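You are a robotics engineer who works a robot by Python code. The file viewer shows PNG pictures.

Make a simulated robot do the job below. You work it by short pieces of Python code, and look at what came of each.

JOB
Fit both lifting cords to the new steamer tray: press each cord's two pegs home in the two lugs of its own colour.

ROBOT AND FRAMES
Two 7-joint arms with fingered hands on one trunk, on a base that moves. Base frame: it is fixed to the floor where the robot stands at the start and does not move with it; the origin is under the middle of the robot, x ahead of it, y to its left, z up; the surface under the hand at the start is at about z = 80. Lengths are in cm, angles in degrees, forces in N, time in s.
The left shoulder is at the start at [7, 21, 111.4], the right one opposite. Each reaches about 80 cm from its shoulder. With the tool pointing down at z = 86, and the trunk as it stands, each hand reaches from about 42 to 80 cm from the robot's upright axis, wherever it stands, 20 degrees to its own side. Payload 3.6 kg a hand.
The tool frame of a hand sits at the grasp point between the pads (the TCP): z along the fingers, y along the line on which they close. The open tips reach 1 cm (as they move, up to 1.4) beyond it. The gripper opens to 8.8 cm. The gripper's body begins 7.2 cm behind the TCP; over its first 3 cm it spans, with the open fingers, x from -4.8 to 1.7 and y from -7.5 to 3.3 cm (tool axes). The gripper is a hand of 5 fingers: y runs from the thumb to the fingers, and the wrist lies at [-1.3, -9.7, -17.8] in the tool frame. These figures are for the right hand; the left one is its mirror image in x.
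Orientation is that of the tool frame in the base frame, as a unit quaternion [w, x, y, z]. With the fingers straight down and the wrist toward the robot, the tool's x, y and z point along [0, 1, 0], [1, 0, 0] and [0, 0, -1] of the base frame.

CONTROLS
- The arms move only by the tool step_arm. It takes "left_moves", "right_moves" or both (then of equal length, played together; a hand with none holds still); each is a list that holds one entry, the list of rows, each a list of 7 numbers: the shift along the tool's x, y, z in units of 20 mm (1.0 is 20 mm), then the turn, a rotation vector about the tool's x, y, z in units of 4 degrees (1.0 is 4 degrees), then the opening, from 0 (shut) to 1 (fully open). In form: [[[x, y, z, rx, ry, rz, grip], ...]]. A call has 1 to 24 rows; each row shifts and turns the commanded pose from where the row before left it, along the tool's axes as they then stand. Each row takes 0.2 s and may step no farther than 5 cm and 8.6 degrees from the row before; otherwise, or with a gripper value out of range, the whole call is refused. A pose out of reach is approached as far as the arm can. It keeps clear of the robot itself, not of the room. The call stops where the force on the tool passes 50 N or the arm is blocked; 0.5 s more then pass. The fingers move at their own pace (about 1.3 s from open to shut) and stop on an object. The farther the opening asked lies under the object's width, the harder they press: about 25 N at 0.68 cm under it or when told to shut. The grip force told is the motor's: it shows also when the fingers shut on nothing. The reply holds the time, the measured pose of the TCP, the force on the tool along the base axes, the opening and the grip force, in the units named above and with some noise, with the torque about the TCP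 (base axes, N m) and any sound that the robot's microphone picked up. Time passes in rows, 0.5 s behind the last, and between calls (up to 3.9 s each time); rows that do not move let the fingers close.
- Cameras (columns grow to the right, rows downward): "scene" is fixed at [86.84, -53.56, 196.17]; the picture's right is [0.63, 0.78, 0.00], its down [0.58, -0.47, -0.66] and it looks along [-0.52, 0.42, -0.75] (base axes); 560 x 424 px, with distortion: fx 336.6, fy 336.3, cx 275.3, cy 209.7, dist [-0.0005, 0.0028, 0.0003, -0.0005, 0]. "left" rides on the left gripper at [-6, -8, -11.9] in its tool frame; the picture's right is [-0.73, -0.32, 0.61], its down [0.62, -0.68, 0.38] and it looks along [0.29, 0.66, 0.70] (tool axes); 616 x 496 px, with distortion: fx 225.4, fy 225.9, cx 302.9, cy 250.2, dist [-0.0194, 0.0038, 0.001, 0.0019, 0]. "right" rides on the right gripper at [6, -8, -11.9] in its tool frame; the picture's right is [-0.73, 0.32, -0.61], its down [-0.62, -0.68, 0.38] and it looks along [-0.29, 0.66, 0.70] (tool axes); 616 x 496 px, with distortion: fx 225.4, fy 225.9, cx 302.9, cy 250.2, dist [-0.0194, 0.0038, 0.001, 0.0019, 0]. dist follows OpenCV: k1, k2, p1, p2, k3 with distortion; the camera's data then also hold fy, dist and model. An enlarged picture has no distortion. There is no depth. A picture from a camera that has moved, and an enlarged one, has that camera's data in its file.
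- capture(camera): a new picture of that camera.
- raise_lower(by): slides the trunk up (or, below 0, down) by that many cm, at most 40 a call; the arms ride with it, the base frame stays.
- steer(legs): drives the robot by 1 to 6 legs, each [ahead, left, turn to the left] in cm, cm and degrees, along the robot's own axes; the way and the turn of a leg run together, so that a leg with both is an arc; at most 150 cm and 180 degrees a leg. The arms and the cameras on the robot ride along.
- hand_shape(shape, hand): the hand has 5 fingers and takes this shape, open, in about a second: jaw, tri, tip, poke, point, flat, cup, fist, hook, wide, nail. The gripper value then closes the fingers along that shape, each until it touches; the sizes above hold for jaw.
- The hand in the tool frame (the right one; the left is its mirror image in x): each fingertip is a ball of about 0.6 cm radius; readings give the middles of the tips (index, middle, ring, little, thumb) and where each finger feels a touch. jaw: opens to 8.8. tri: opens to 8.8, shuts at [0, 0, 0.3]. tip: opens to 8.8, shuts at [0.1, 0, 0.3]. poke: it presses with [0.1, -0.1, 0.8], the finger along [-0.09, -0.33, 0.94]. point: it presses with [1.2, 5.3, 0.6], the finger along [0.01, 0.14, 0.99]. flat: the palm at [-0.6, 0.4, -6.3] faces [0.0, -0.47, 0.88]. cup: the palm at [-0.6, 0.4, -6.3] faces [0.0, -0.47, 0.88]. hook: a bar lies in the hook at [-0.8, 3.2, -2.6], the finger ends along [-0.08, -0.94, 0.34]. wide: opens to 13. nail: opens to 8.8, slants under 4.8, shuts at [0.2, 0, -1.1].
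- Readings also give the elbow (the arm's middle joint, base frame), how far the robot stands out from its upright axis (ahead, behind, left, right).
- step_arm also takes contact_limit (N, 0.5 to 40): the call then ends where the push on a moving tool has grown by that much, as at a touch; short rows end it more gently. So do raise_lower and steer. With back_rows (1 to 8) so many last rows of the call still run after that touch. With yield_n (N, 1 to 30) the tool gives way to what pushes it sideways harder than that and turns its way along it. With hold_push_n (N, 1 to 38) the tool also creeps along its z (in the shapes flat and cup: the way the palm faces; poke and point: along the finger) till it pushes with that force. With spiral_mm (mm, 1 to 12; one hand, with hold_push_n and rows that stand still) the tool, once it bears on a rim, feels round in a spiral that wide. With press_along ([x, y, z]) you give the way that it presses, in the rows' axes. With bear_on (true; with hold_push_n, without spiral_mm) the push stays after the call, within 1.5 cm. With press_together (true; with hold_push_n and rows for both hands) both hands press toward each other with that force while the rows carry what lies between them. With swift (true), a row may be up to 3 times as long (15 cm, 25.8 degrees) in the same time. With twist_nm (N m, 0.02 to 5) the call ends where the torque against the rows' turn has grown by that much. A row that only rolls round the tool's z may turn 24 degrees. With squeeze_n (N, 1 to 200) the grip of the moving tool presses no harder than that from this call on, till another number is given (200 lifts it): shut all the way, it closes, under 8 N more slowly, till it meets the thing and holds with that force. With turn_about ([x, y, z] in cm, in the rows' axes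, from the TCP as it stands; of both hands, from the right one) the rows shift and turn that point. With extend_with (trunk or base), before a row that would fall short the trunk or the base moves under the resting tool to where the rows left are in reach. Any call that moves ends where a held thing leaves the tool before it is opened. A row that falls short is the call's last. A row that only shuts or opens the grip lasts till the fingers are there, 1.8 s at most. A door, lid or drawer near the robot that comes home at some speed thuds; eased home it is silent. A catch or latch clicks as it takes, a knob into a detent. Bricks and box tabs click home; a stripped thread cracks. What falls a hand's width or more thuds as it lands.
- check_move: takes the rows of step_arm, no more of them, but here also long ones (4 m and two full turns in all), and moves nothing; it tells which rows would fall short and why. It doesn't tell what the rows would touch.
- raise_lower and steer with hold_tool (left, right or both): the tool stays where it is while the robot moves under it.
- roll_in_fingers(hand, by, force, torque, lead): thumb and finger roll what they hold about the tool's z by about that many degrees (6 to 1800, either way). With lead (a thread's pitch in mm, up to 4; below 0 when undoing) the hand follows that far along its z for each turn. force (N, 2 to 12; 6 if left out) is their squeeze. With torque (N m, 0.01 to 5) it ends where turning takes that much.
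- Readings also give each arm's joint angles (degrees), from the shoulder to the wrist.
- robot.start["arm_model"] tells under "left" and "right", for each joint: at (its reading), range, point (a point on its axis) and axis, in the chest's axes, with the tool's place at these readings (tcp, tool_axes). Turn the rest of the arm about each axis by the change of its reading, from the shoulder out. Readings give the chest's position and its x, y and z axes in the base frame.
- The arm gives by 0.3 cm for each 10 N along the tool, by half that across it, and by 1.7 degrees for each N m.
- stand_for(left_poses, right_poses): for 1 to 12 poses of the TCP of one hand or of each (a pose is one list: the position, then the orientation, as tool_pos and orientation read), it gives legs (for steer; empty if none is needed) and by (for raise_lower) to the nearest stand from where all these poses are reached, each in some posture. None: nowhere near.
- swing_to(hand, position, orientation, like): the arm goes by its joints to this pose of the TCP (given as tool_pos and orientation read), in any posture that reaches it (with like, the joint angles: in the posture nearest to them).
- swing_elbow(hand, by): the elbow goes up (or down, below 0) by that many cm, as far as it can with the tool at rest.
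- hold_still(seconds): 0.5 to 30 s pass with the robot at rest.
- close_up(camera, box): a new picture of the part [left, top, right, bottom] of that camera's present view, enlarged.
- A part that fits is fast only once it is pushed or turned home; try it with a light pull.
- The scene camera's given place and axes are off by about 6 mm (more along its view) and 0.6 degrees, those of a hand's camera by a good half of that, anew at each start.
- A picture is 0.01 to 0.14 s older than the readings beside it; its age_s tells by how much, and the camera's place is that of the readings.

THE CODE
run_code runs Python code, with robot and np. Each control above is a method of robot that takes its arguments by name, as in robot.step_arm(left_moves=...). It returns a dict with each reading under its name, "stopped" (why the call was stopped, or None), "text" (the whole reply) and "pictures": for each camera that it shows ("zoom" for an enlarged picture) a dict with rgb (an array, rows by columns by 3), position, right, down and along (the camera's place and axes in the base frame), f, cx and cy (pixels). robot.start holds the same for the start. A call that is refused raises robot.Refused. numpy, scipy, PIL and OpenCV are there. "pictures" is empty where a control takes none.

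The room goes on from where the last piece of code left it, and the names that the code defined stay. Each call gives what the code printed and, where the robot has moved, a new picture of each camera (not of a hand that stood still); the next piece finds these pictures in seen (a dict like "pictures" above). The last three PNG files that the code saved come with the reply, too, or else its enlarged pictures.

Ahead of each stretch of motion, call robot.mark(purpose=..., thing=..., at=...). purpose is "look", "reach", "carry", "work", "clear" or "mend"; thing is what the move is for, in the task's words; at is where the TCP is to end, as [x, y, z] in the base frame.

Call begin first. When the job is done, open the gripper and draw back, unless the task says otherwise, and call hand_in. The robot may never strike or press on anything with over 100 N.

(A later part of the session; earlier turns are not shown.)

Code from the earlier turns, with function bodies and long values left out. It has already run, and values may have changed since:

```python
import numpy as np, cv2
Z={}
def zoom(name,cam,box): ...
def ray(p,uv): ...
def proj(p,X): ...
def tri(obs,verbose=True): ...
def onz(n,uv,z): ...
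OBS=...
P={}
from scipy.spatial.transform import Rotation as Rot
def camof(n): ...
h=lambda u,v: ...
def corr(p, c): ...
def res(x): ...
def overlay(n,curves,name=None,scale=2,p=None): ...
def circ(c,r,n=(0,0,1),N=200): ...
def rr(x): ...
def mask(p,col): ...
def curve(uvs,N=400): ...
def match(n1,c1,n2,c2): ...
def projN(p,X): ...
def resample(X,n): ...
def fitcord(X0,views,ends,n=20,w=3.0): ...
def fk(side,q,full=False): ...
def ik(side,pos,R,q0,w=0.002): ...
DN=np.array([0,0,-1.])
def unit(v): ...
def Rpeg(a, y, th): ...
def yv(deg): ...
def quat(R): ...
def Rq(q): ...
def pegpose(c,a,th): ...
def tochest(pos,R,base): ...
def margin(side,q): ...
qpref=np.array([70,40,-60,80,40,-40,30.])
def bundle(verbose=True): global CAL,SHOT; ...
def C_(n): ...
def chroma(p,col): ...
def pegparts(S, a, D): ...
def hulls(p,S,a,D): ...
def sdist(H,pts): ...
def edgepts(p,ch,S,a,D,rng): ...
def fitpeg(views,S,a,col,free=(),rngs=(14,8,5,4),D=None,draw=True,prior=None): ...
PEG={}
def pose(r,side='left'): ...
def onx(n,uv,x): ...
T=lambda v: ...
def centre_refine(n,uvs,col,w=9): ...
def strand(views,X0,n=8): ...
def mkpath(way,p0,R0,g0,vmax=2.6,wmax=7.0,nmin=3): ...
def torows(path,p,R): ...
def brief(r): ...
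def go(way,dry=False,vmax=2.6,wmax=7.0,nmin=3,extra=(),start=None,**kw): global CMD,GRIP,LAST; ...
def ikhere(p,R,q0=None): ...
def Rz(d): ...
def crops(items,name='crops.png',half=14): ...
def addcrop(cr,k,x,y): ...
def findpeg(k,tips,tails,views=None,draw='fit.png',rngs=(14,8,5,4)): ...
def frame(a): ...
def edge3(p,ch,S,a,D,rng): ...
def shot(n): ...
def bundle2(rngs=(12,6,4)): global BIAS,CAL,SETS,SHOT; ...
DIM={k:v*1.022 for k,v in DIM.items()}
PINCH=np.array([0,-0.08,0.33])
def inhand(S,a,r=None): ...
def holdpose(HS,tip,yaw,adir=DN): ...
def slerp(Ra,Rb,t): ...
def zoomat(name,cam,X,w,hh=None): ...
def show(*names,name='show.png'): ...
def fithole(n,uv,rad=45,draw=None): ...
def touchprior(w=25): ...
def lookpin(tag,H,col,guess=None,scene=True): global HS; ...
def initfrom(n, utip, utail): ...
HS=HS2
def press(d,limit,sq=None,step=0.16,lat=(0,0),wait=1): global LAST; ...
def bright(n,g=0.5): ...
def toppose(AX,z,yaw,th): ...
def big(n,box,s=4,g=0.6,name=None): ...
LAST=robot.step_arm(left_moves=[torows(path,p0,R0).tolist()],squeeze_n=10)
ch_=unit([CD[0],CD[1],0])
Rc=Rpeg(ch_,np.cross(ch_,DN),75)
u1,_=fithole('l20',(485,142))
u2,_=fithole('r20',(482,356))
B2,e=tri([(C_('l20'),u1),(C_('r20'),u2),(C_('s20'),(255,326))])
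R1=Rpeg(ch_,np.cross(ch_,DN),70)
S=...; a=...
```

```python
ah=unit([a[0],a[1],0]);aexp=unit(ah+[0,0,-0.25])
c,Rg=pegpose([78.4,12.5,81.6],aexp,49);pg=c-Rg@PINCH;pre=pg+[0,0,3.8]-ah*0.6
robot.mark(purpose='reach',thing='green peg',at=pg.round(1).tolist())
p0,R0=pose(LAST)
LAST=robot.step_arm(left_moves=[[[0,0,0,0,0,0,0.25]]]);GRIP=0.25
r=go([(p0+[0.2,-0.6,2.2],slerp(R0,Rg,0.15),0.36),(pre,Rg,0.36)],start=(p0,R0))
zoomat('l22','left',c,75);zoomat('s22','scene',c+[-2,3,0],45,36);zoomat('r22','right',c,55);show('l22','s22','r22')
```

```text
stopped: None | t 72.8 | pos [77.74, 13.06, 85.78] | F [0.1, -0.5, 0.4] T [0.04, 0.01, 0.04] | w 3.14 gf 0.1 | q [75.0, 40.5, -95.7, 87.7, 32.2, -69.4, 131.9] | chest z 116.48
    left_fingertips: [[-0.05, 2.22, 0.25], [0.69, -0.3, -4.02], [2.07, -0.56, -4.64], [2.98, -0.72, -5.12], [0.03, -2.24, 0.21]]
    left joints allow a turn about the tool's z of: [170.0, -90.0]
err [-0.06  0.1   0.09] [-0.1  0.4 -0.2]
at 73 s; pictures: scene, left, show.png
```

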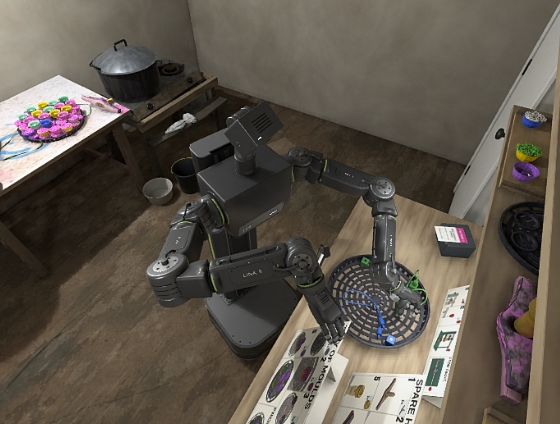

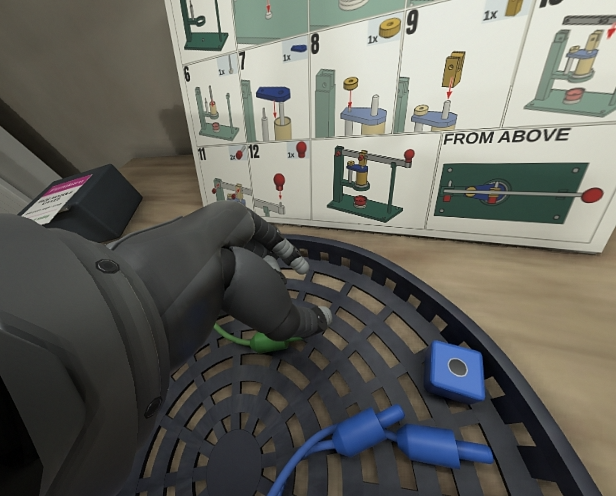

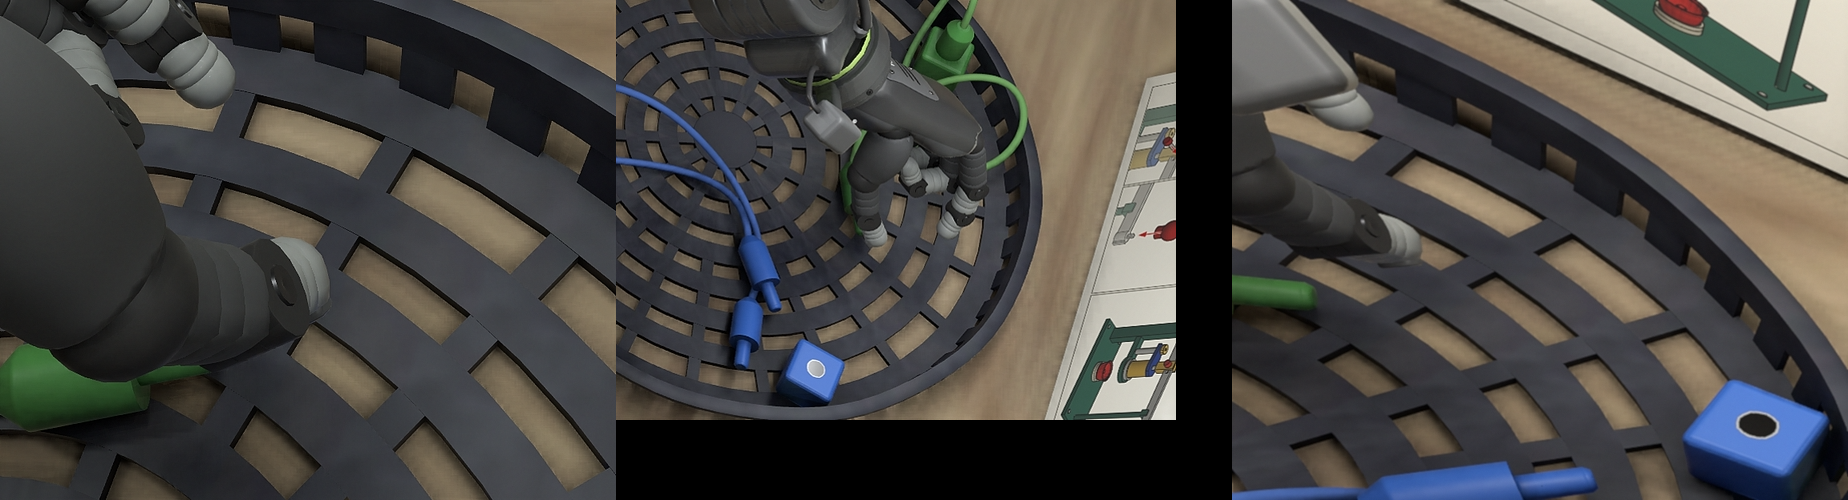

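```python
zoom('l22','left',[195,290,325,395]);zoomat('r22','right',[75,12.5,81.5],55);zoomat('s22','scene',[75,13,81.5],30,24);show('l22','s22','r22')
for n in('l22','r22','s22'): print(Z[n]['f'],Z[n]['cx'],Z[n]['cy'])
```

```text
l22 (500, 616, 3) 1055.8 512.5 -184.9
1055.8 512.5 -184.9
1187.1 1650.2 593.8
2944.0 -785.2 -703.0
at 73 s; pictures: l22.png, show.png
```

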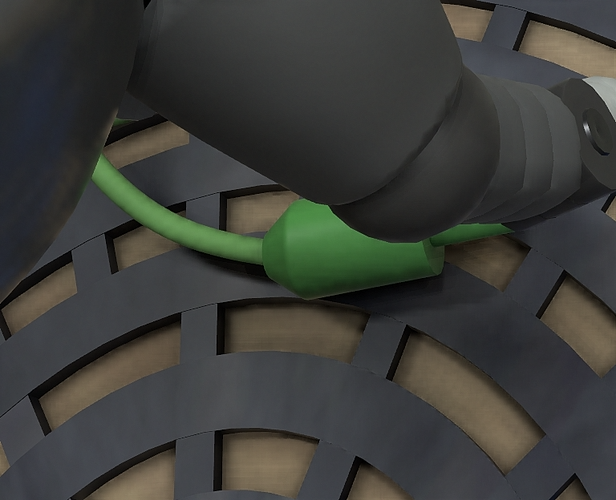

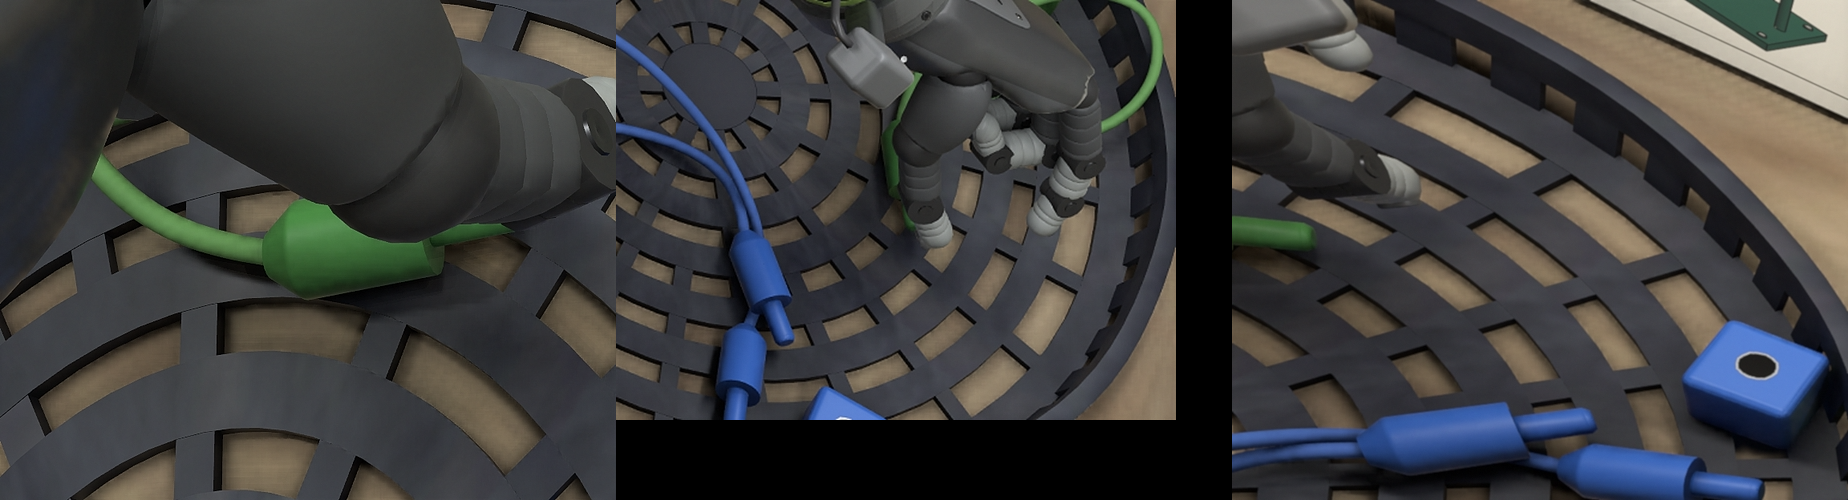

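```python
tp=onz(C_('r22'),(80,236),81.2);tl=onz(C_('l22'),(266,253),81.25);print(tp,tl,np.linalg.norm(tp-tl))
a=unit(tp-tl);S=(tp+tl)/2+0.72*a
o=fitpeg(['l22','r22','s22'],S,a,'g',rngs=(12,8,5,4),prior=lambda S,a:np.r_[(S[2]-81.25)*10]);print(o[0],o[1],o[3:])
```

```text
[75.73272441 12.88872603 81.2       ] [72.4266724  16.33474161 81.25      ] 4.7757201878081785
[74.6181613  14.23968434 80.97065003] [ 0.72608874 -0.68287027 -0.08051917] ([50, 20, 42], 0.7090638072566414)
at 73 s; pictures: fit.png
```

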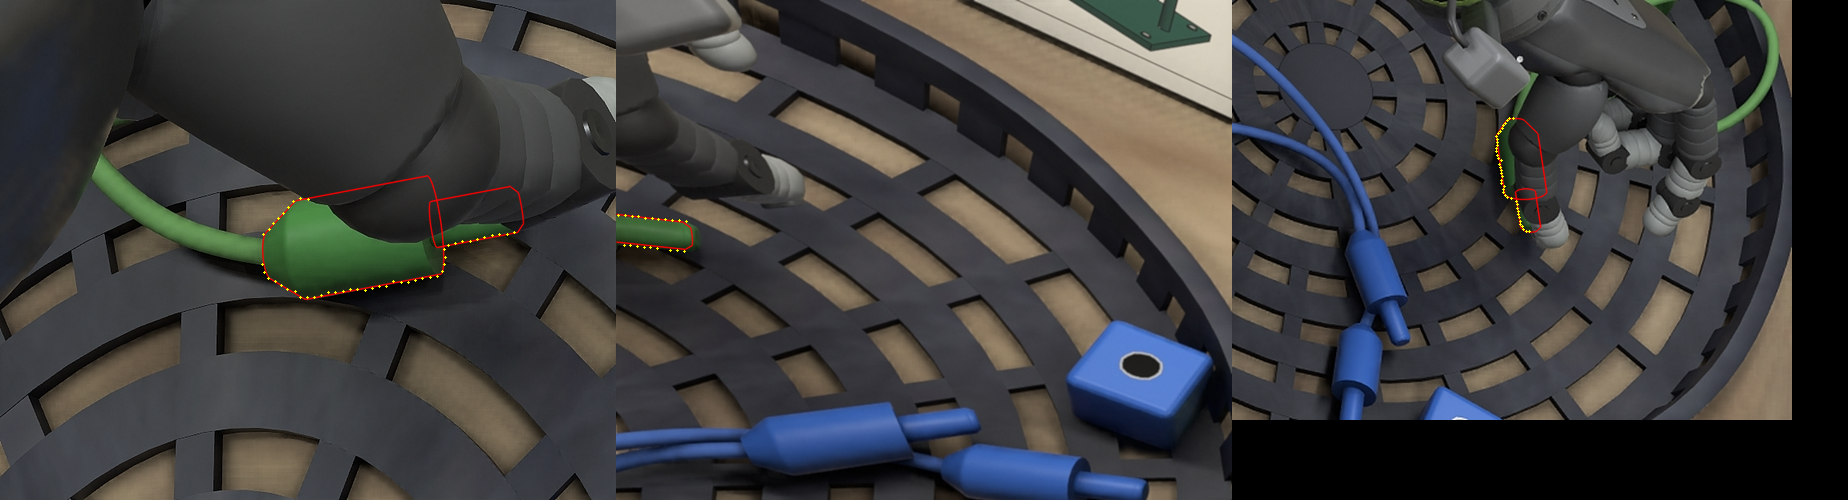

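```python
S=np.array([74.6,14.2,81.2]);a=unit([0.72,-0.69,-0.03])
c,Rg=pegpose(S-1.35*a,a,52);pg=c-Rg@PINCH;print(pg,ikhere(pg,Rg))
robot.mark(purpose='reach',thing='green peg',at=pg.round(1).tolist())
r=go([(pg+[0.5,-0.3,3.4],Rg,0.36),(pg+[0,0,1.9],Rg,0.36)],vmax=1.6)
zoomat('l23','left',S,65);zoomat('s23','scene',S,30,24);zoomat('r23','right',S,50)
o=fitpeg(['l23','r23','s23'],S,a,'g',rngs=(16,10,6,4));print(o[0],o[1],o[3:])
o2=fitpeg(['l23','s23'],S,a,'g',rngs=(16,10,6,4),draw=False);print(o2[0],o2[1],o2[3:])
```

```text
[73.54013576 15.32650837 81.50662855] (array([ 66.,  53., -97.,  96.,  15., -49., 139.]), np.float64(0.0), np.float64(32.0))
stopped: None | t 74.6 | pos [73.58, 15.02, 83.16] | F [0.2, -0.4, -0.7] T [-0.02, 0.0, 0.0] | w 3.14 gf 0.0 | q [67.0, 54.4, -95.3, 99.2, 16.6, -51.8, 137.4] | chest z 116.48
    left_fingertips: [[-0.05, 2.22, 0.25], [0.69, -0.3, -4.02], [2.07, -0.56, -4.64], [2.98, -0.72, -5.12], [0.03, -2.24, 0.21]]
    left joints allow a turn about the tool's z of: [60.0, -140.0]
err [ 0.04 -0.31 -0.25] [-0.1 -0.2  0.4]
[74.64281234 14.06191873 81.33520355] [ 0.70689319 -0.70730877  0.00404148] ([56, 3, 82], 0.578782587861743)
[74.63994118 14.0634625  81.33638979] [ 7.08708892e-01 -7.05500913e-01 -4.08884732e-04] ([56, 83], 0.5178832075220172)
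at 75 s; pictures: scene, left, fit.png
```

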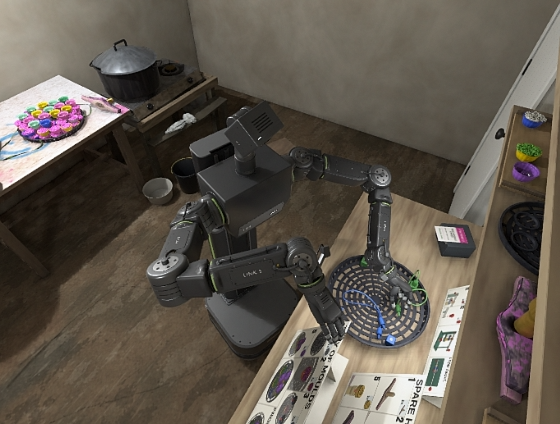

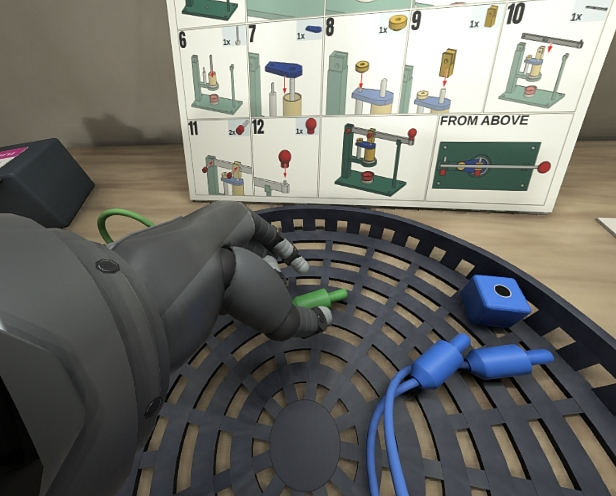

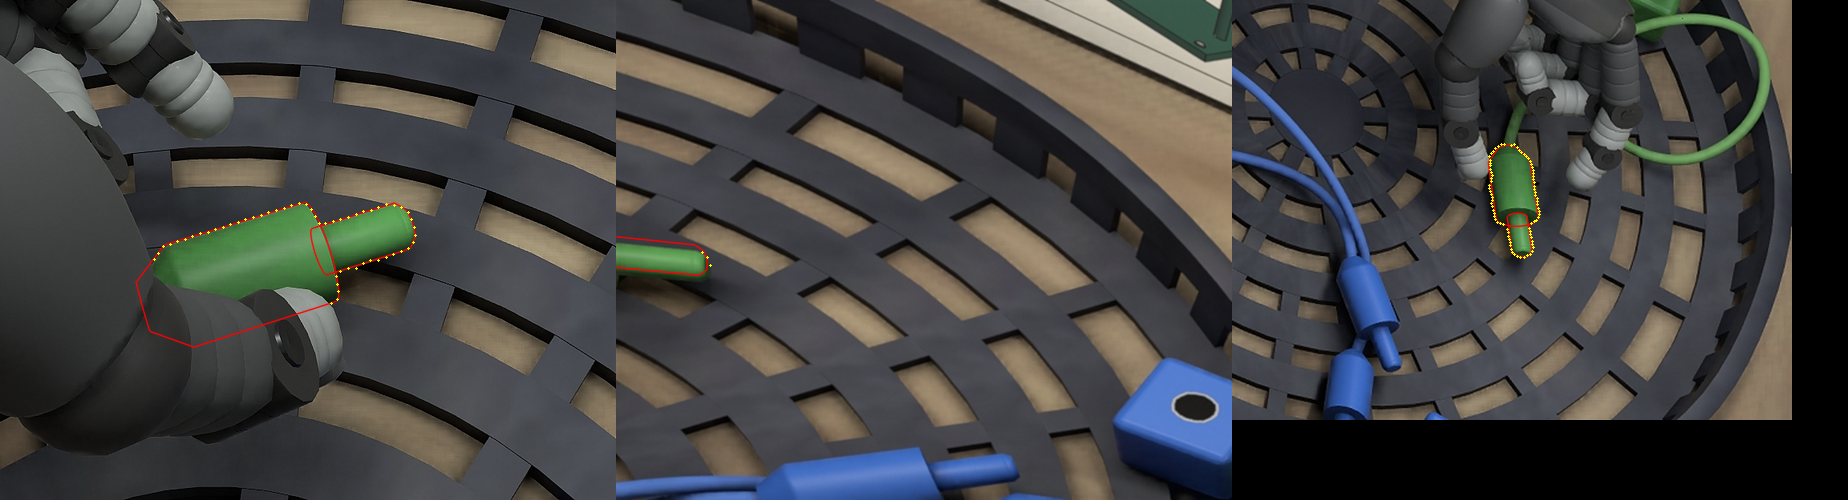

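```python
S,a=o[:2]
c,Rg=pegpose(S-1.45*a,a,51);pg=c+[0,0,0.03]-Rg@PINCH
r=go([(pg,Rg,0.3)],vmax=0.9,extra=(0.0,0.0),squeeze_n=11)
def lookheld(tag,S,a,col,views=('l','s')):
    global HS
    zoomat('l'+tag,'left',S,62);ns=['l'+tag]
    if 's' in views: zoomat('s'+tag,'scene',S,30,24);ns.append('s'+tag)
    if 'r' in views: zoomat('r'+tag,'right',S,50);ns.append('r'+tag)
    o=fitpeg(ns,S,a,col,rngs=(20,12,8,5,4),prior=touchprior(15));print(o[0].round(2),o[1].round(3),o[3:]);HS=inhand(*o[:2]);return o[:2]
lookheld('24',S,a,'g')
zoom('s24t','scene',[325,245,445,360])
```

```text
stopped: None | t 77.6 | pos [73.58, 15.47, 81.79] | F [0.6, -0.1, 1.7] T [-0.02, 0.01, 0.01] | w 0.97 gf 11.2 | q [66.2, 55.1, -97.3, 97.7, 11.6, -46.3, 142.0] | chest z 116.09
    left_mean force: [0.18, 0.06, 1.3]
    left_fingertips: [[0.0, 1.01, 0.25], [0.73, -0.29, -4.78], [2.08, -0.57, -5.19], [3.04, -0.68, -5.69], [-0.05, -1.18, 0.22]]
    left_touch: [[-0.05, 0.68, 0.48], -, -, -, [0.14, -0.8, 0.25]]
    left joints allow a turn about the tool's z of: [50.0, -150.0]
err [0.05 0.18 0.18] [ 0.  -0.3 -0.1]
[74.67 14.21 81.07] [ 0.69  -0.723  0.027] ([58, 31], 1.0055259658027529)
in hand: S [-0.83 -0.12  1.61] a [-0.789 -0.02   0.614] theta 52.1 pinch behind shoulder 1.48 off axis [-0.36  0.01 -0.47]
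s24t (420, 560, 3) 1228.4 -120.8 -128.9
at 78 s; pictures: scene, left, fit.png, s24t.png
```

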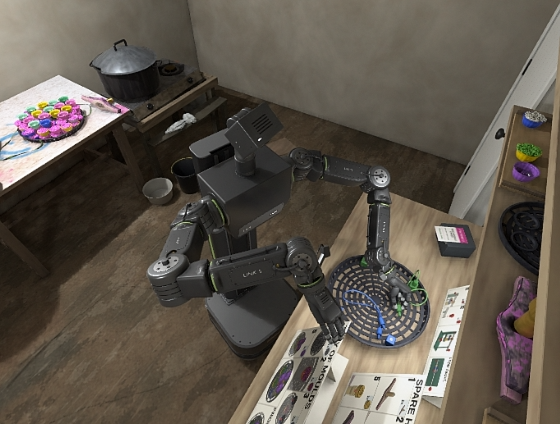

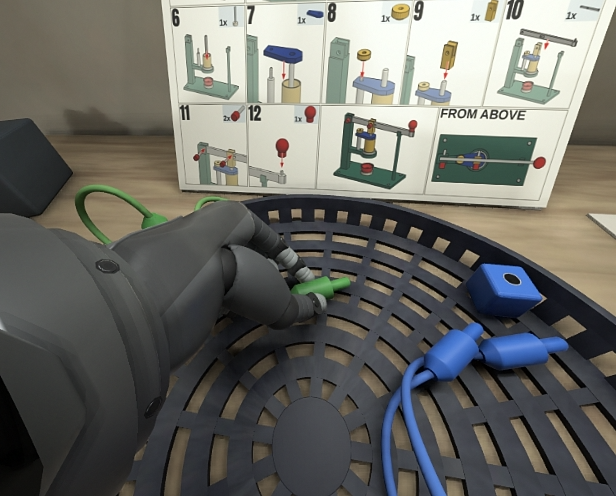

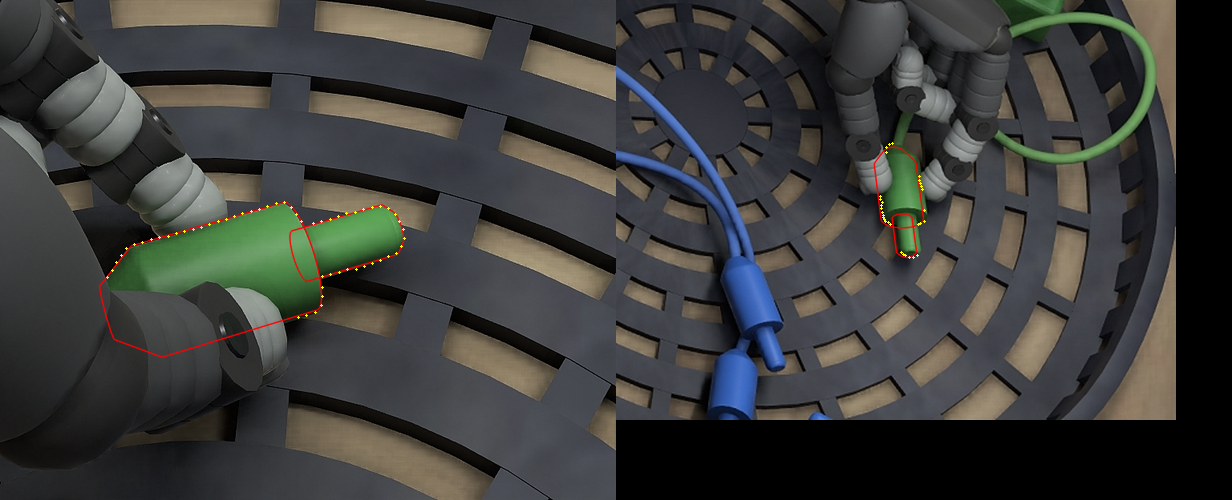

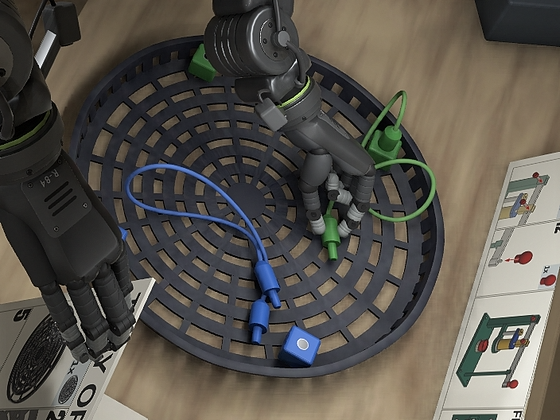

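```python
robot.mark(purpose='mend',thing='green peg',at=(np.array(LAST['left_tool_pos'])-[0,0,0.35]).round(1).tolist())
p0,R0=pose(LAST);p1=p0+[0,-0.05,-0.33]
path=[(p0,R0,0.23),((p0+p1)/2,R0,0.23),(p1,R0,0.23),(p1,R0,0.23),(p1,R0,0.0),(p1,R0,0.0)]
LAST=robot.step_arm(left_moves=[torows(path,p0,R0).tolist()],squeeze_n=11);GRIP=0;brief(LAST)
lookheld('25',S,a,'g',views=('l',))
```

```text
stopped: None | t 80.8 | pos [73.65, 15.43, 81.55] | F [0.9, 0.6, 1.5] T [-0.02, 0.04, -0.02] | w 0.65 gf 5.9 | q [65.7, 54.9, -97.2, 97.4, 11.2, -46.1, 142.3] | chest z 116.09
    left_mean force: [0.05, 0.28, 0.8]
    left_fingertips: [[-0.01, 1.02, 0.48], [0.73, -0.37, -4.63], [2.08, -0.57, -5.19], [3.04, -0.68, -5.69], [0.04, -1.4, 0.3]]
    left_touch: [[-0.01, 0.69, 0.43], -, -, -, [0.2, -1.17, 0.41]]
    left joints allow a turn about the tool's z of: [50.0, -120.0]
[74.39 14.26 81.33] [ 0.677 -0.734  0.047] ([60], 0.5202699600094824)
in hand: S [-0.91 -0.3   1.03] a [-0.801 -0.037  0.597] theta 53.3 pinch behind shoulder 1.13 off axis [0.02 0.07 0.03]
at 81 s; pictures: scene, left, fit.png
```

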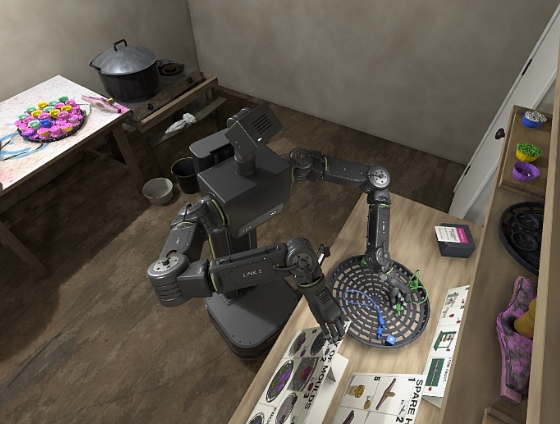

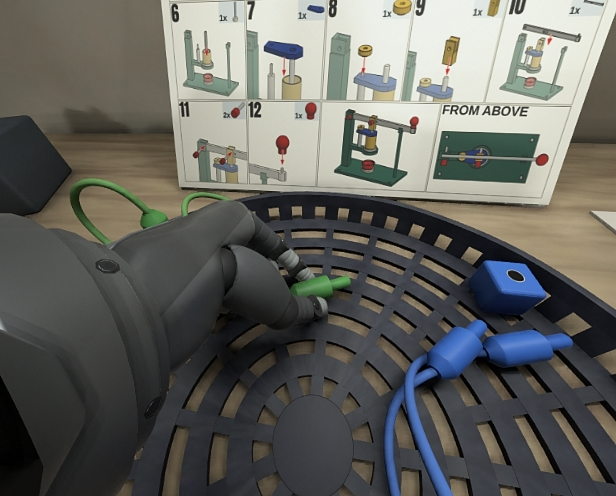

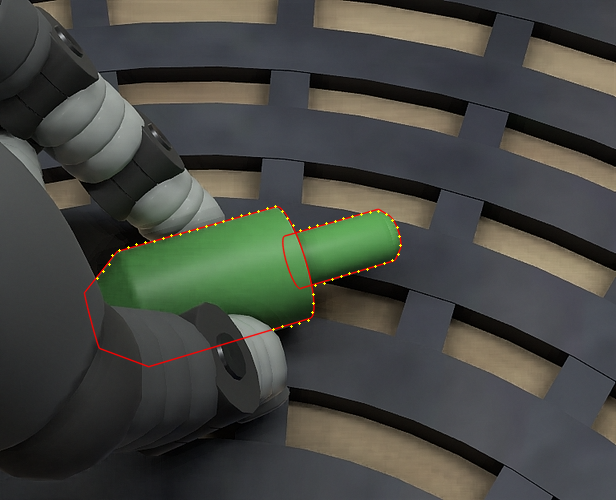

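```python
G1=np.array([53.4,21.1,83.0])
for yaw in(-30,-45,-60,-75,-90,-105):
    ph,Rh=holdpose(HS,G1+[0,0,0],yaw);q=ikhere(ph,Rh,qpref);pt,Rt=toppose(G1,86.5,yaw,15)
    print(yaw,q,'cam',(ph+Rh@[-6,-8,-11.9]).round(1),'| top',ikhere(pt,Rt,q[0]))
YAW=-65
ph,Rh=holdpose(HS,G1+[0,0,2.0],YAW);p0,R0=pose(LAST)
print(np.degrees(Rot.from_matrix(Rh@R0.T).as_rotvec()))
def midR(t):
    # yaw and pitch change together
    y0=np.degrees(np.arctan2(R0[1,1],R0[0,1]));Ra=Rz(-y0)@R0;Rb=Rz(-YAW)@Rh
    return Rz(y0+(YAW-y0)*t[0])@slerp(Ra,Rb,t[1])
way=[(p0+[0,0,3.0],R0,0),(np.array([70.5,15.8,89.5]),midR((0.2,0.22)),0),(np.array([63,17.5,92]),midR((0.58,0.58)),0),(np.array([56,20,91]),midR((0.92,0.92)),0),(ph,Rh,0)]
path=go(way,dry=True,vmax=2.2,wmax=7.2)
q=np.array(LAST['left_joint angles'])
for p,R,g in path[::3]:
    q,e,m=ikhere(p,R,q);print(p.round(1),q,e,'cam',(p+R@[-6,-8,-11.9]).round(1))
```

```text
-30 (array([ 24.,  72., -69., 139., -19., -80.,  35.]), np.float64(0.01), np.float64(1.0)) cam [39.9 13.4 87.9] | top (array([ 33.,  88., -60., 134.,  36., -45.,  32.]), np.float64(0.0), np.float64(10.0))
-45 (array([ 38.,  82., -86., 140., -25., -60.,  39.]), np.float64(0.0), np.float64(4.0)) cam [38.4 17.2 87.9] | top (array([ 49.,  90., -75., 130.,  53., -34.,   6.]), np.float64(0.0), np.float64(14.0))
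-60 (array([ 40.,  90., -89., 136., -34., -39.,  43.]), np.float64(0.0), np.float64(8.0)) cam [37.9 21.2 87.9] | top (array([ 52.,  91., -77., 125.,  80., -30., -30.]), np.float64(0.01), np.float64(19.0))
-75 (array([ 48.,  94., -95., 131., -57., -18.,  60.]), np.float64(0.01), np.float64(13.0)) cam [38.4 25.2 87.9] | top (array([ 61.,  89., -84., 120., -77.,  36., 117.]), np.float64(0.0), np.float64(24.0))
-90 (array([ 55.,  95., -99., 123.,  29.,  12., -32.]), np.float64(0.01), np.float64(21.0)) cam [40.  28.9 87.9] | top (array([ 64.,  86., -85., 114., 116., -46., -85.]), np.float64(0.0), np.float64(30.0))
-105 (array([ 44.,  93., -84., 114.,  -6.,  29.,  -2.]), np.float64(0.0), np.float64(30.0)) cam [42.5 32.1 87.9] | top (array([ 64.,  82., -83., 108., -59.,  58.,  79.]), np.float64(0.0), np.float64(23.0))
[102.55140243 -19.94514677 -80.29409321]
26 rows
every row is in reach
left fingertips at the last pose, as now bent (base frame): [[55.2, 19.6, 89.5], [51.6, 19.2, 93.3], [51.8, 19.7, 94.7], [51.9, 19.9, 95.7], [54.0, 21.7, 89.6]]
[73.6 15.4 82.7] [ 67.  55. -97.  98.  13. -47. 141.] 0.0 cam [65.9 11.8 95.7]
[72.8 15.5 87.1] [ 76.  59. -99. 103.  26. -47. 125.] 0.0 cam [ 65.4  11.7 100.3]
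[70.3 15.8 89.6] [  86.   61. -103.  106.   44.  -51.   94.] 0.0 cam [ 63.5  10.9 102.7]
[67.8 16.3 90.9] [  91.   62. -106.  112.   47.  -55.   76.] 0.0 cam [ 60.1  10.2 103. ]
[65.  17.  91.8] [  95.   66. -109.  118.   46.  -57.   59.] 0.0 cam [ 55.6  10.7 102.5]
[62.3 17.7 92. ] [  97.   70. -112.  125.   43.  -56.   44.] 0.0 cam [ 51.2  12.3 101.5]
[59.7 18.7 91.8] [  96.   77. -115.  133.   30.  -52.   32.] 0.0 cam [46.4 14.9 99. ]
[56.9 19.7 91.2] [  92.   87. -119.  139.   10.  -42.   23.] 0.0 cam [42.  18.5 95.6]
[53.7 20.6 88.5] [  88.   95. -129.  138.  -22.  -29.   31.] 0.0 cam [38.4 22.1 90.8]
at 81 s; pictures: scene
```

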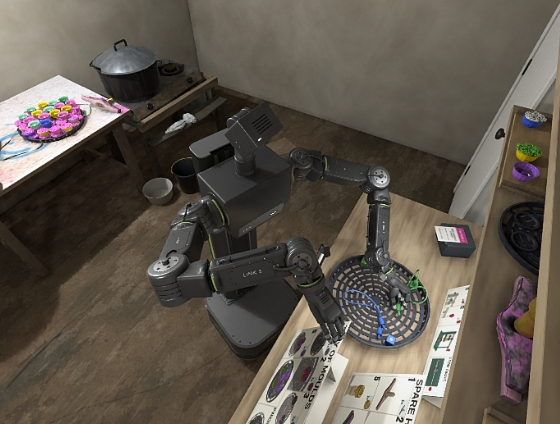

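```python
YAW=-58
ph,Rh=holdpose(HS,G1+[0,0,2.0],YAW)
way=[(p0+[0,0,2.8],R0,0),(np.array([70.5,15.8,89.0]),midR((0.2,0.22)),0),(np.array([63,17.5,91.5]),midR((0.58,0.58)),0),(np.array([56,20,90.5]),midR((0.92,0.92)),0),(ph,Rh,0)]
print(len(mkpath(way,p0,R0,0,2.6,7.7)))
robot.mark(purpose='carry',thing='green peg',at=ph.round(1).tolist())
r=go(way,vmax=2.6,wmax=7.7)
zoomat('l26','left',G1+[0,0,2.5],70);zoomat('s26','scene',G1,30,24);show('l26','s26')
```

```text
25
stopped: None | t 87.3 | pos [53.15, 20.87, 87.88] | F [0.0, 0.0, -0.1] T [0.04, 0.03, 0.02] | w 0.65 gf 5.3 | q [81.6, 92.0, -127.9, 139.9, -28.7, -40.5, 38.1] | chest z 116.57
    left_fingertips: [[-0.08, 0.94, 0.46], [0.62, -0.22, -4.82], [2.19, -0.39, -5.43], [3.11, -0.47, -5.81], [0.02, -1.43, 0.33]]
    left_touch: [[-0.08, 0.62, 0.38], -, -, -, [-0.04, -0.97, 0.32]]
    left joints allow a turn about the tool's z of: [130.0, -40.0]
err [-0.14  0.14 -0.04] [0.1 0.2 0. ]
at 87 s; pictures: scene, left, show.png
```

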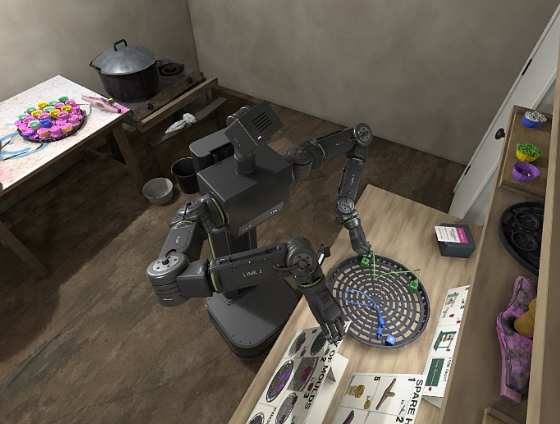

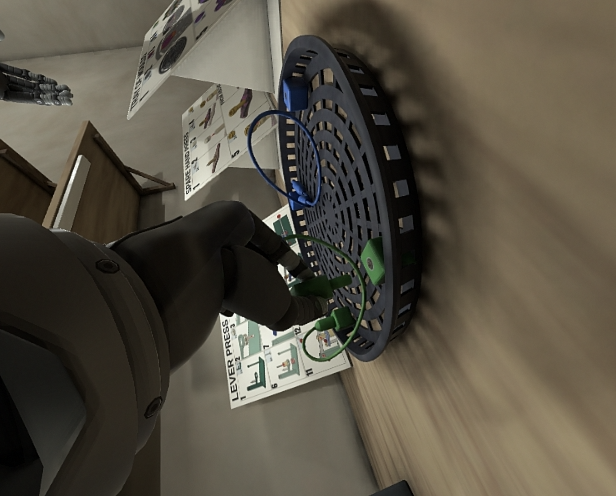

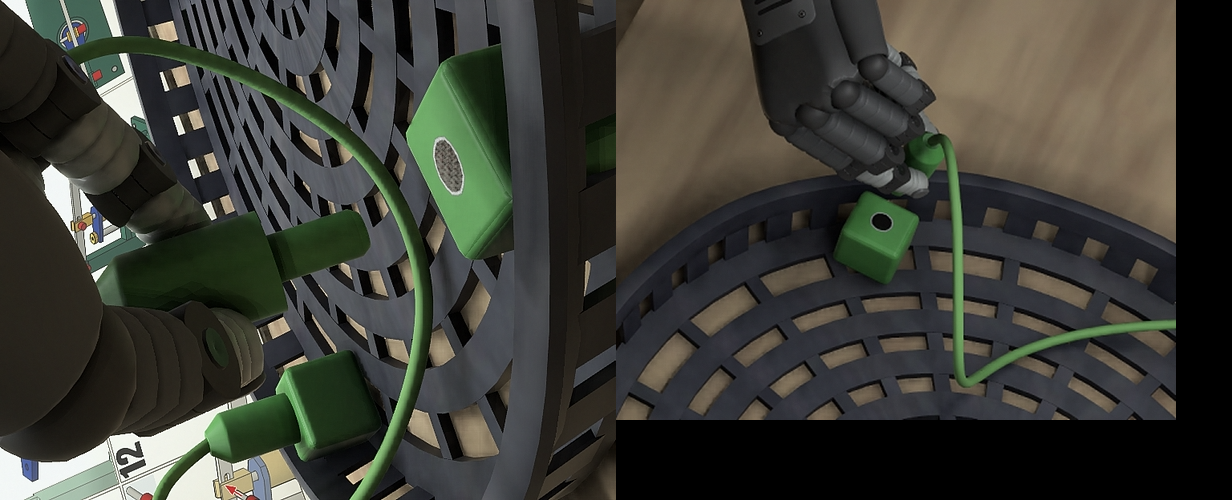

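```python
ul,_=fithole('l26',(449,165));us,_=fithole('s26',(266,222),22)
H1,e=tri([(C_('l26'),ul),(C_('s26'),us)]);print(H1,e,onz(C_('s26'),us,82.95),onz(C_('l26'),ul,82.95))
p0,R0=pose(LAST)
o=fitpeg(['l26'],p0+R0@HS[0],R0@HS[1],'g',rngs=(18,12,8,5,4),prior=touchprior());HS=inhand(*o[:2]);print(o[0]+DIM['lp']*o[1],o[1],o[3:])
overlay('s26',[(circ(o[0]-3.0*o[1],0.4,o[1]),(255,255,0)),(circ(o[0]-2.4*o[1],0.83,o[1]),(255,255,0)),([o[0]+1.57*o[1],o[0]-3*o[1]],(255,0,0))])
```

```text
l26 hole [448.1 165.7] [24.  57.6] 72
s26 hole [265.3 221.5] [18.3 22.5] 72
[53.0589991  20.39463215 82.87882019] [0.06, 0.06] [53.08669681 20.42180326 82.95      ] [52.81621349 20.34883162 82.95      ]
in hand: S [-1.38 -0.38  0.74] a [-0.885 -0.081  0.459] theta 62.6 pinch behind shoulder 1.36 off axis [0.14 0.02 0.28]
[52.51941643 20.9501298  84.77908259] [-0.16349605 -0.04587435 -0.98547683] ([52], 0.5365546312682401)
at 87 s; pictures: fit.png, ov_s26.png
```

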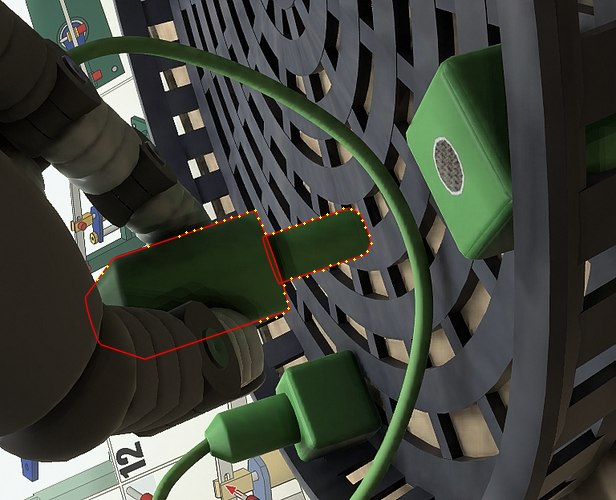

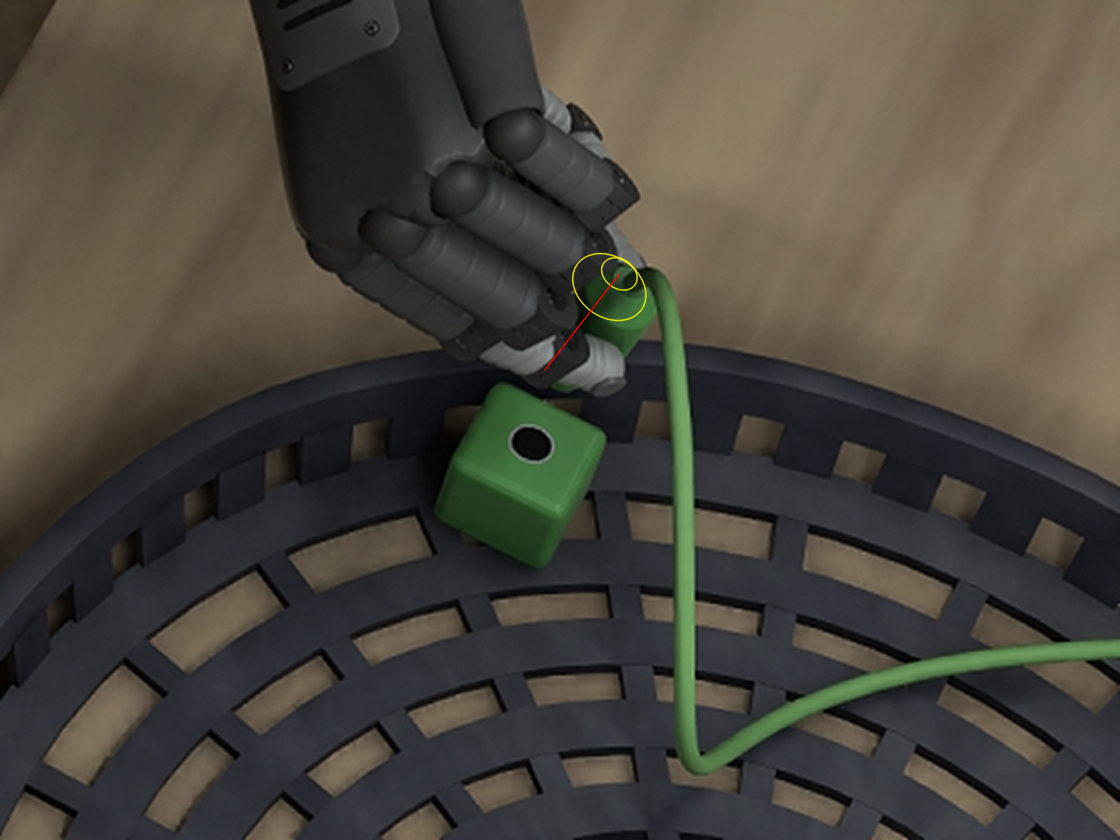

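```python
def tipsprior(w=25):
    p0,R0=pose(LAST);t=np.array(LAST['left_fingertips']);tt=[np.array(x,float) for x in LAST['left_touch'] if x is not None]
    m=p0+R0@(((t[0]+t[4])/2+(tt[0]+tt[-1])/2)/2);d=R0@unit(t[0]-t[4])
    return lambda S,a:np.r_[np.cross(m-S,a)*w,(a@d)*w]
tp_=tipsprior(20);ps=C_('s26')
o=fitpeg(['l26'],o[0]+[0.25,0,0],o[1],'g',rngs=(10,6,4),prior=lambda S,a:np.r_[tp_(S,a),(proj(ps,S-3*a)-[314,141.5])*1.0,(proj(ps,S+1.5*a)-[282,187])*0.7]);HS=inhand(*o[:2]);print(o[0]+DIM['lp']*o[1],o[1],o[3:])
H1=np.array([53.07,20.40,82.92])
YAW=-61
pa,Ra=holdpose(HS,H1+[0,0,0.45],YAW,unit([-0.055,0,-1]));print(ikhere(pa,Ra))
r=go([(pa,Ra,0)],vmax=0.8,wmax=3)
def lookpin(tag,H,col,w=20):
    global HS
    n='l'+tag;zoomat(n,'left',H+[0,0,1.9],62);p0,R0=pose(LAST)
    tp_=tipsprior(w)
    o=fitpeg([n],p0+R0@HS[0],R0@HS[1],col,rngs=(18,12,8,5,4),prior=lambda S,a:np.r_[tp_(S,a),tp_(S,a),tp_(S,a),tp_(S,a)]);HS=inhand(*o[:2]);tip=o[0]+DIM['lp']*o[1]
    print('tip',tip.round(2),'dir',o[1].round(3),o[3:],'tip-hole',(tip-H).round(2))
    try:
        u,e=fithole(n,proj(C_(n),H),45);oo,d=ray(C_(n),u);print('hole ray misses H by',(oo+d*((H-oo)@d)-H).round(2))
    except Exception as ex: print('no hole fit',ex)
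    zoomat('s'+tag,'scene',H+[0,0,1],30,24)
    overlay('s'+tag,[(circ(o[0]-3.0*o[1],0.4,o[1]),(255,255,0)),(circ(o[0]-2.4*o[1],0.83,o[1]),(255,255,0)),(circ(tip,0.39,o[1]),(255,0,0)),(circ(H,0.53),(0,255,255))])
    return tip,o[1]
tip,ad=lookpin('27',H1,'g')
```

```text
in hand: S [-1.33 -0.28  0.89] a [-0.892 -0.101  0.441] theta 63.7 pinch behind shoulder 1.38 off axis [ 0.07 -0.1   0.11]
[52.6598676  20.95617731 84.7320795 ] [-0.18989483 -0.03876947 -0.98103867] ([55], 0.5004439477674592)
(array([  76.,   87., -131.,  136.,  -50.,  -48.,   51.]), np.float64(0.0), np.float64(8.0))
stopped: None | t 88.9 | pos [53.07, 20.18, 86.43] | F [0.2, 0.0, -1.0] T [-0.05, -0.01, -0.03] | w 0.65 gf 5.0 | q [76.8, 87.5, -131.7, 136.7, -49.5, -47.3, 49.7] | chest z 116.2
    left_fingertips: [[-0.08, 0.94, 0.46], [0.62, -0.22, -4.82], [2.19, -0.39, -5.43], [3.11, -0.47, -5.81], [0.02, -1.43, 0.33]]
    left_touch: [[-0.1, 0.75, 0.38], -, -, -, [-0.01, -1.04, 0.31]]
    left joints allow a turn about the tool's z of: [120.0, -40.0]
err [-0.05 -0.02 -0.12] [-0.1  0.1  0. ]
in hand: S [-1.16 -0.32  0.93] a [-0.889 -0.094  0.447] theta 63.3 pinch behind shoulder 1.25 off axis [ 0.02 -0.04  0.03]
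tip [53.11 20.47 83.38] dir [-0.048 -0.005 -0.999] ([51], 0.10828997259310441) tip-hole [0.04 0.07 0.46]
l27 hole [436.7 214.2] [14.2 68.7] 57
hole ray misses H by [-0.    0.04 -0.02]
at 89 s; pictures: scene, left, fit.png, ov_s27.png
```

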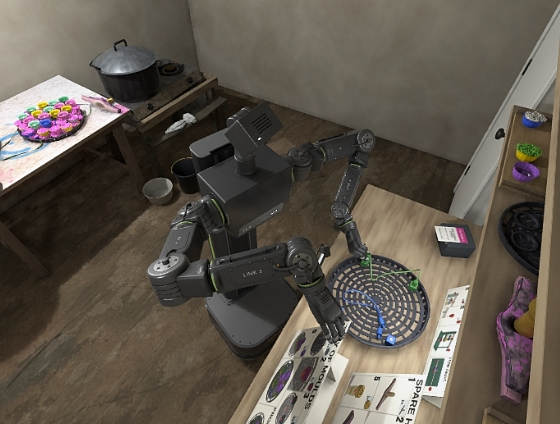

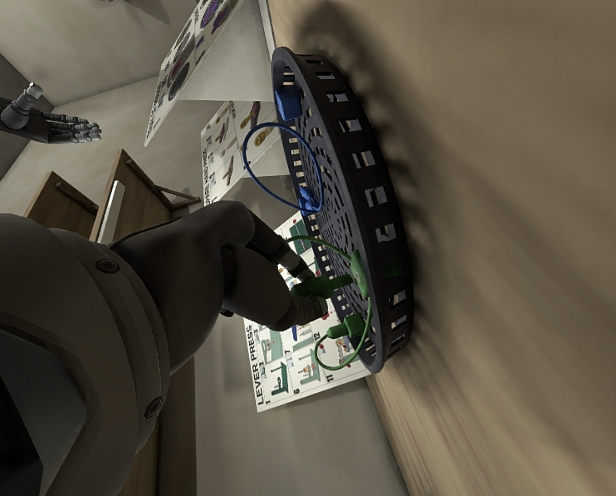

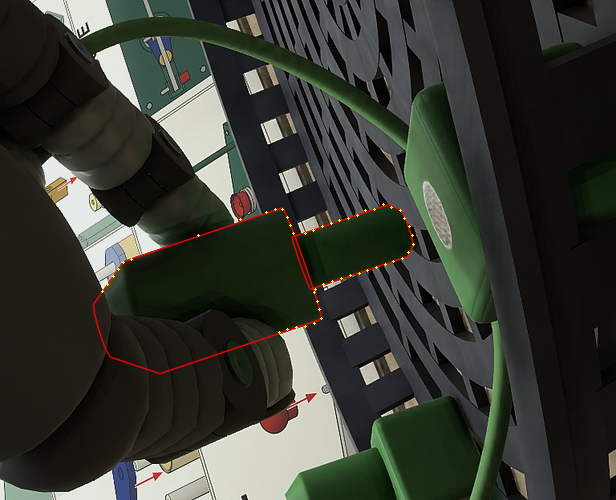

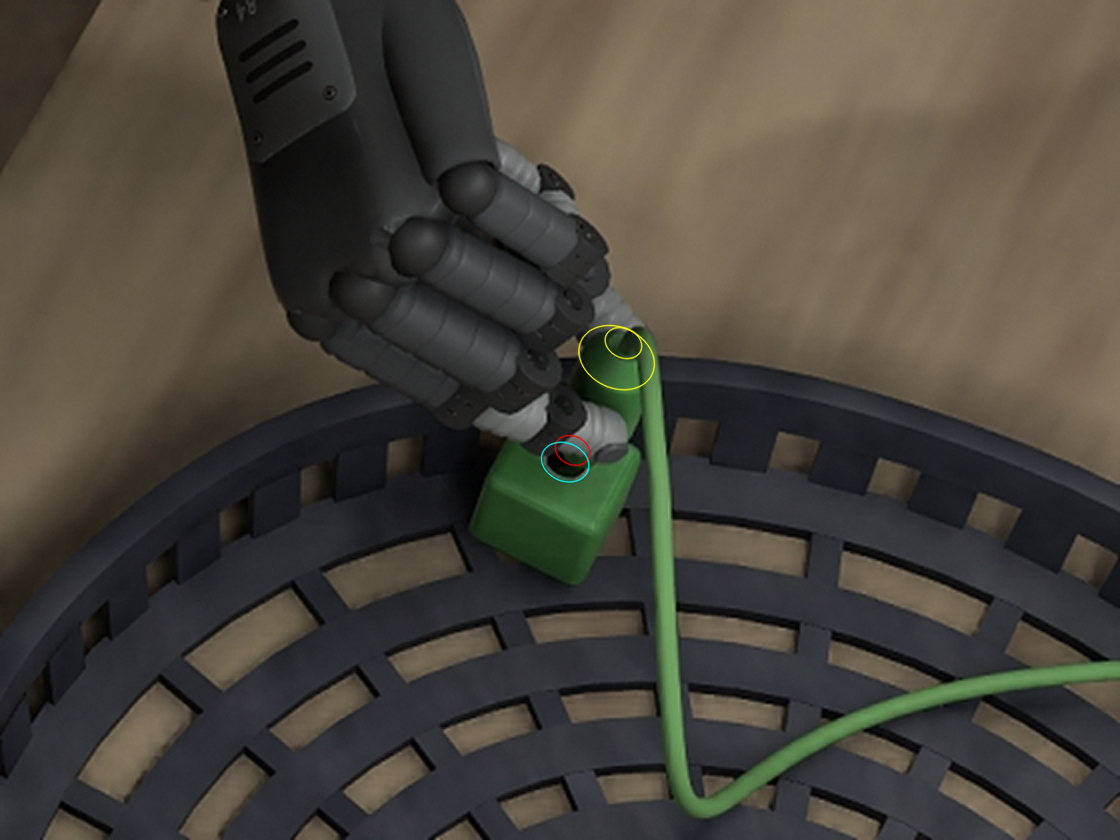

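```python
robot.mark(purpose='work',thing='green peg',at=(np.array(LAST['left_tool_pos'])-[0,0,1.6]).round(1).tolist())
press(2.1,10,sq=14,lat=(-0.08,-0.03),step=0.2,wait=0)
tip,ad=lookpin('28',H1,'g')
```

```text
stopped: None | t 91.4 | pos [52.84, 19.87, 84.78] | F [-2.0, 1.0, 8.8] T [0.04, -0.02, 0.0] | w 0.54 gf 14.0 | q [71.5, 84.6, -129.4, 134.4, -52.4, -50.0, 52.1] | chest z 115.88
    left_fingertips: [[-0.08, 0.83, 0.43], [0.71, -0.21, -4.91], [2.11, -0.44, -5.5], [3.12, -0.43, -5.93], [0.3, -1.41, 0.32]]
    left_touch: [[0.02, 0.6, 0.32], -, -, -, [0.21, -1.09, 0.34]]
    left joints allow a turn about the tool's z of: [130.0, -40.0]
in hand: S [-0.95 -0.48  0.49] a [-0.979 -0.176  0.107] theta 83.8 pinch behind shoulder 1.08 off axis [ 0.   -0.    0.01]
tip [52.01 20.07 82.24] dir [-0.384 -0.089 -0.919] ([13], 0.18935071907176526) tip-hole [-1.06 -0.33 -0.68]
no hole fit OpenCV(4.12.0) /io/opencv/modules/imgproc/src/shapedescr.cpp:361: error: (-201:Incorrect size of input array) There should be at least 5 points to fit the ellipse in function 'fitEllipseNoDirect'
at 91 s; pictures: scene, left, fit.png, ov_s28.png
```

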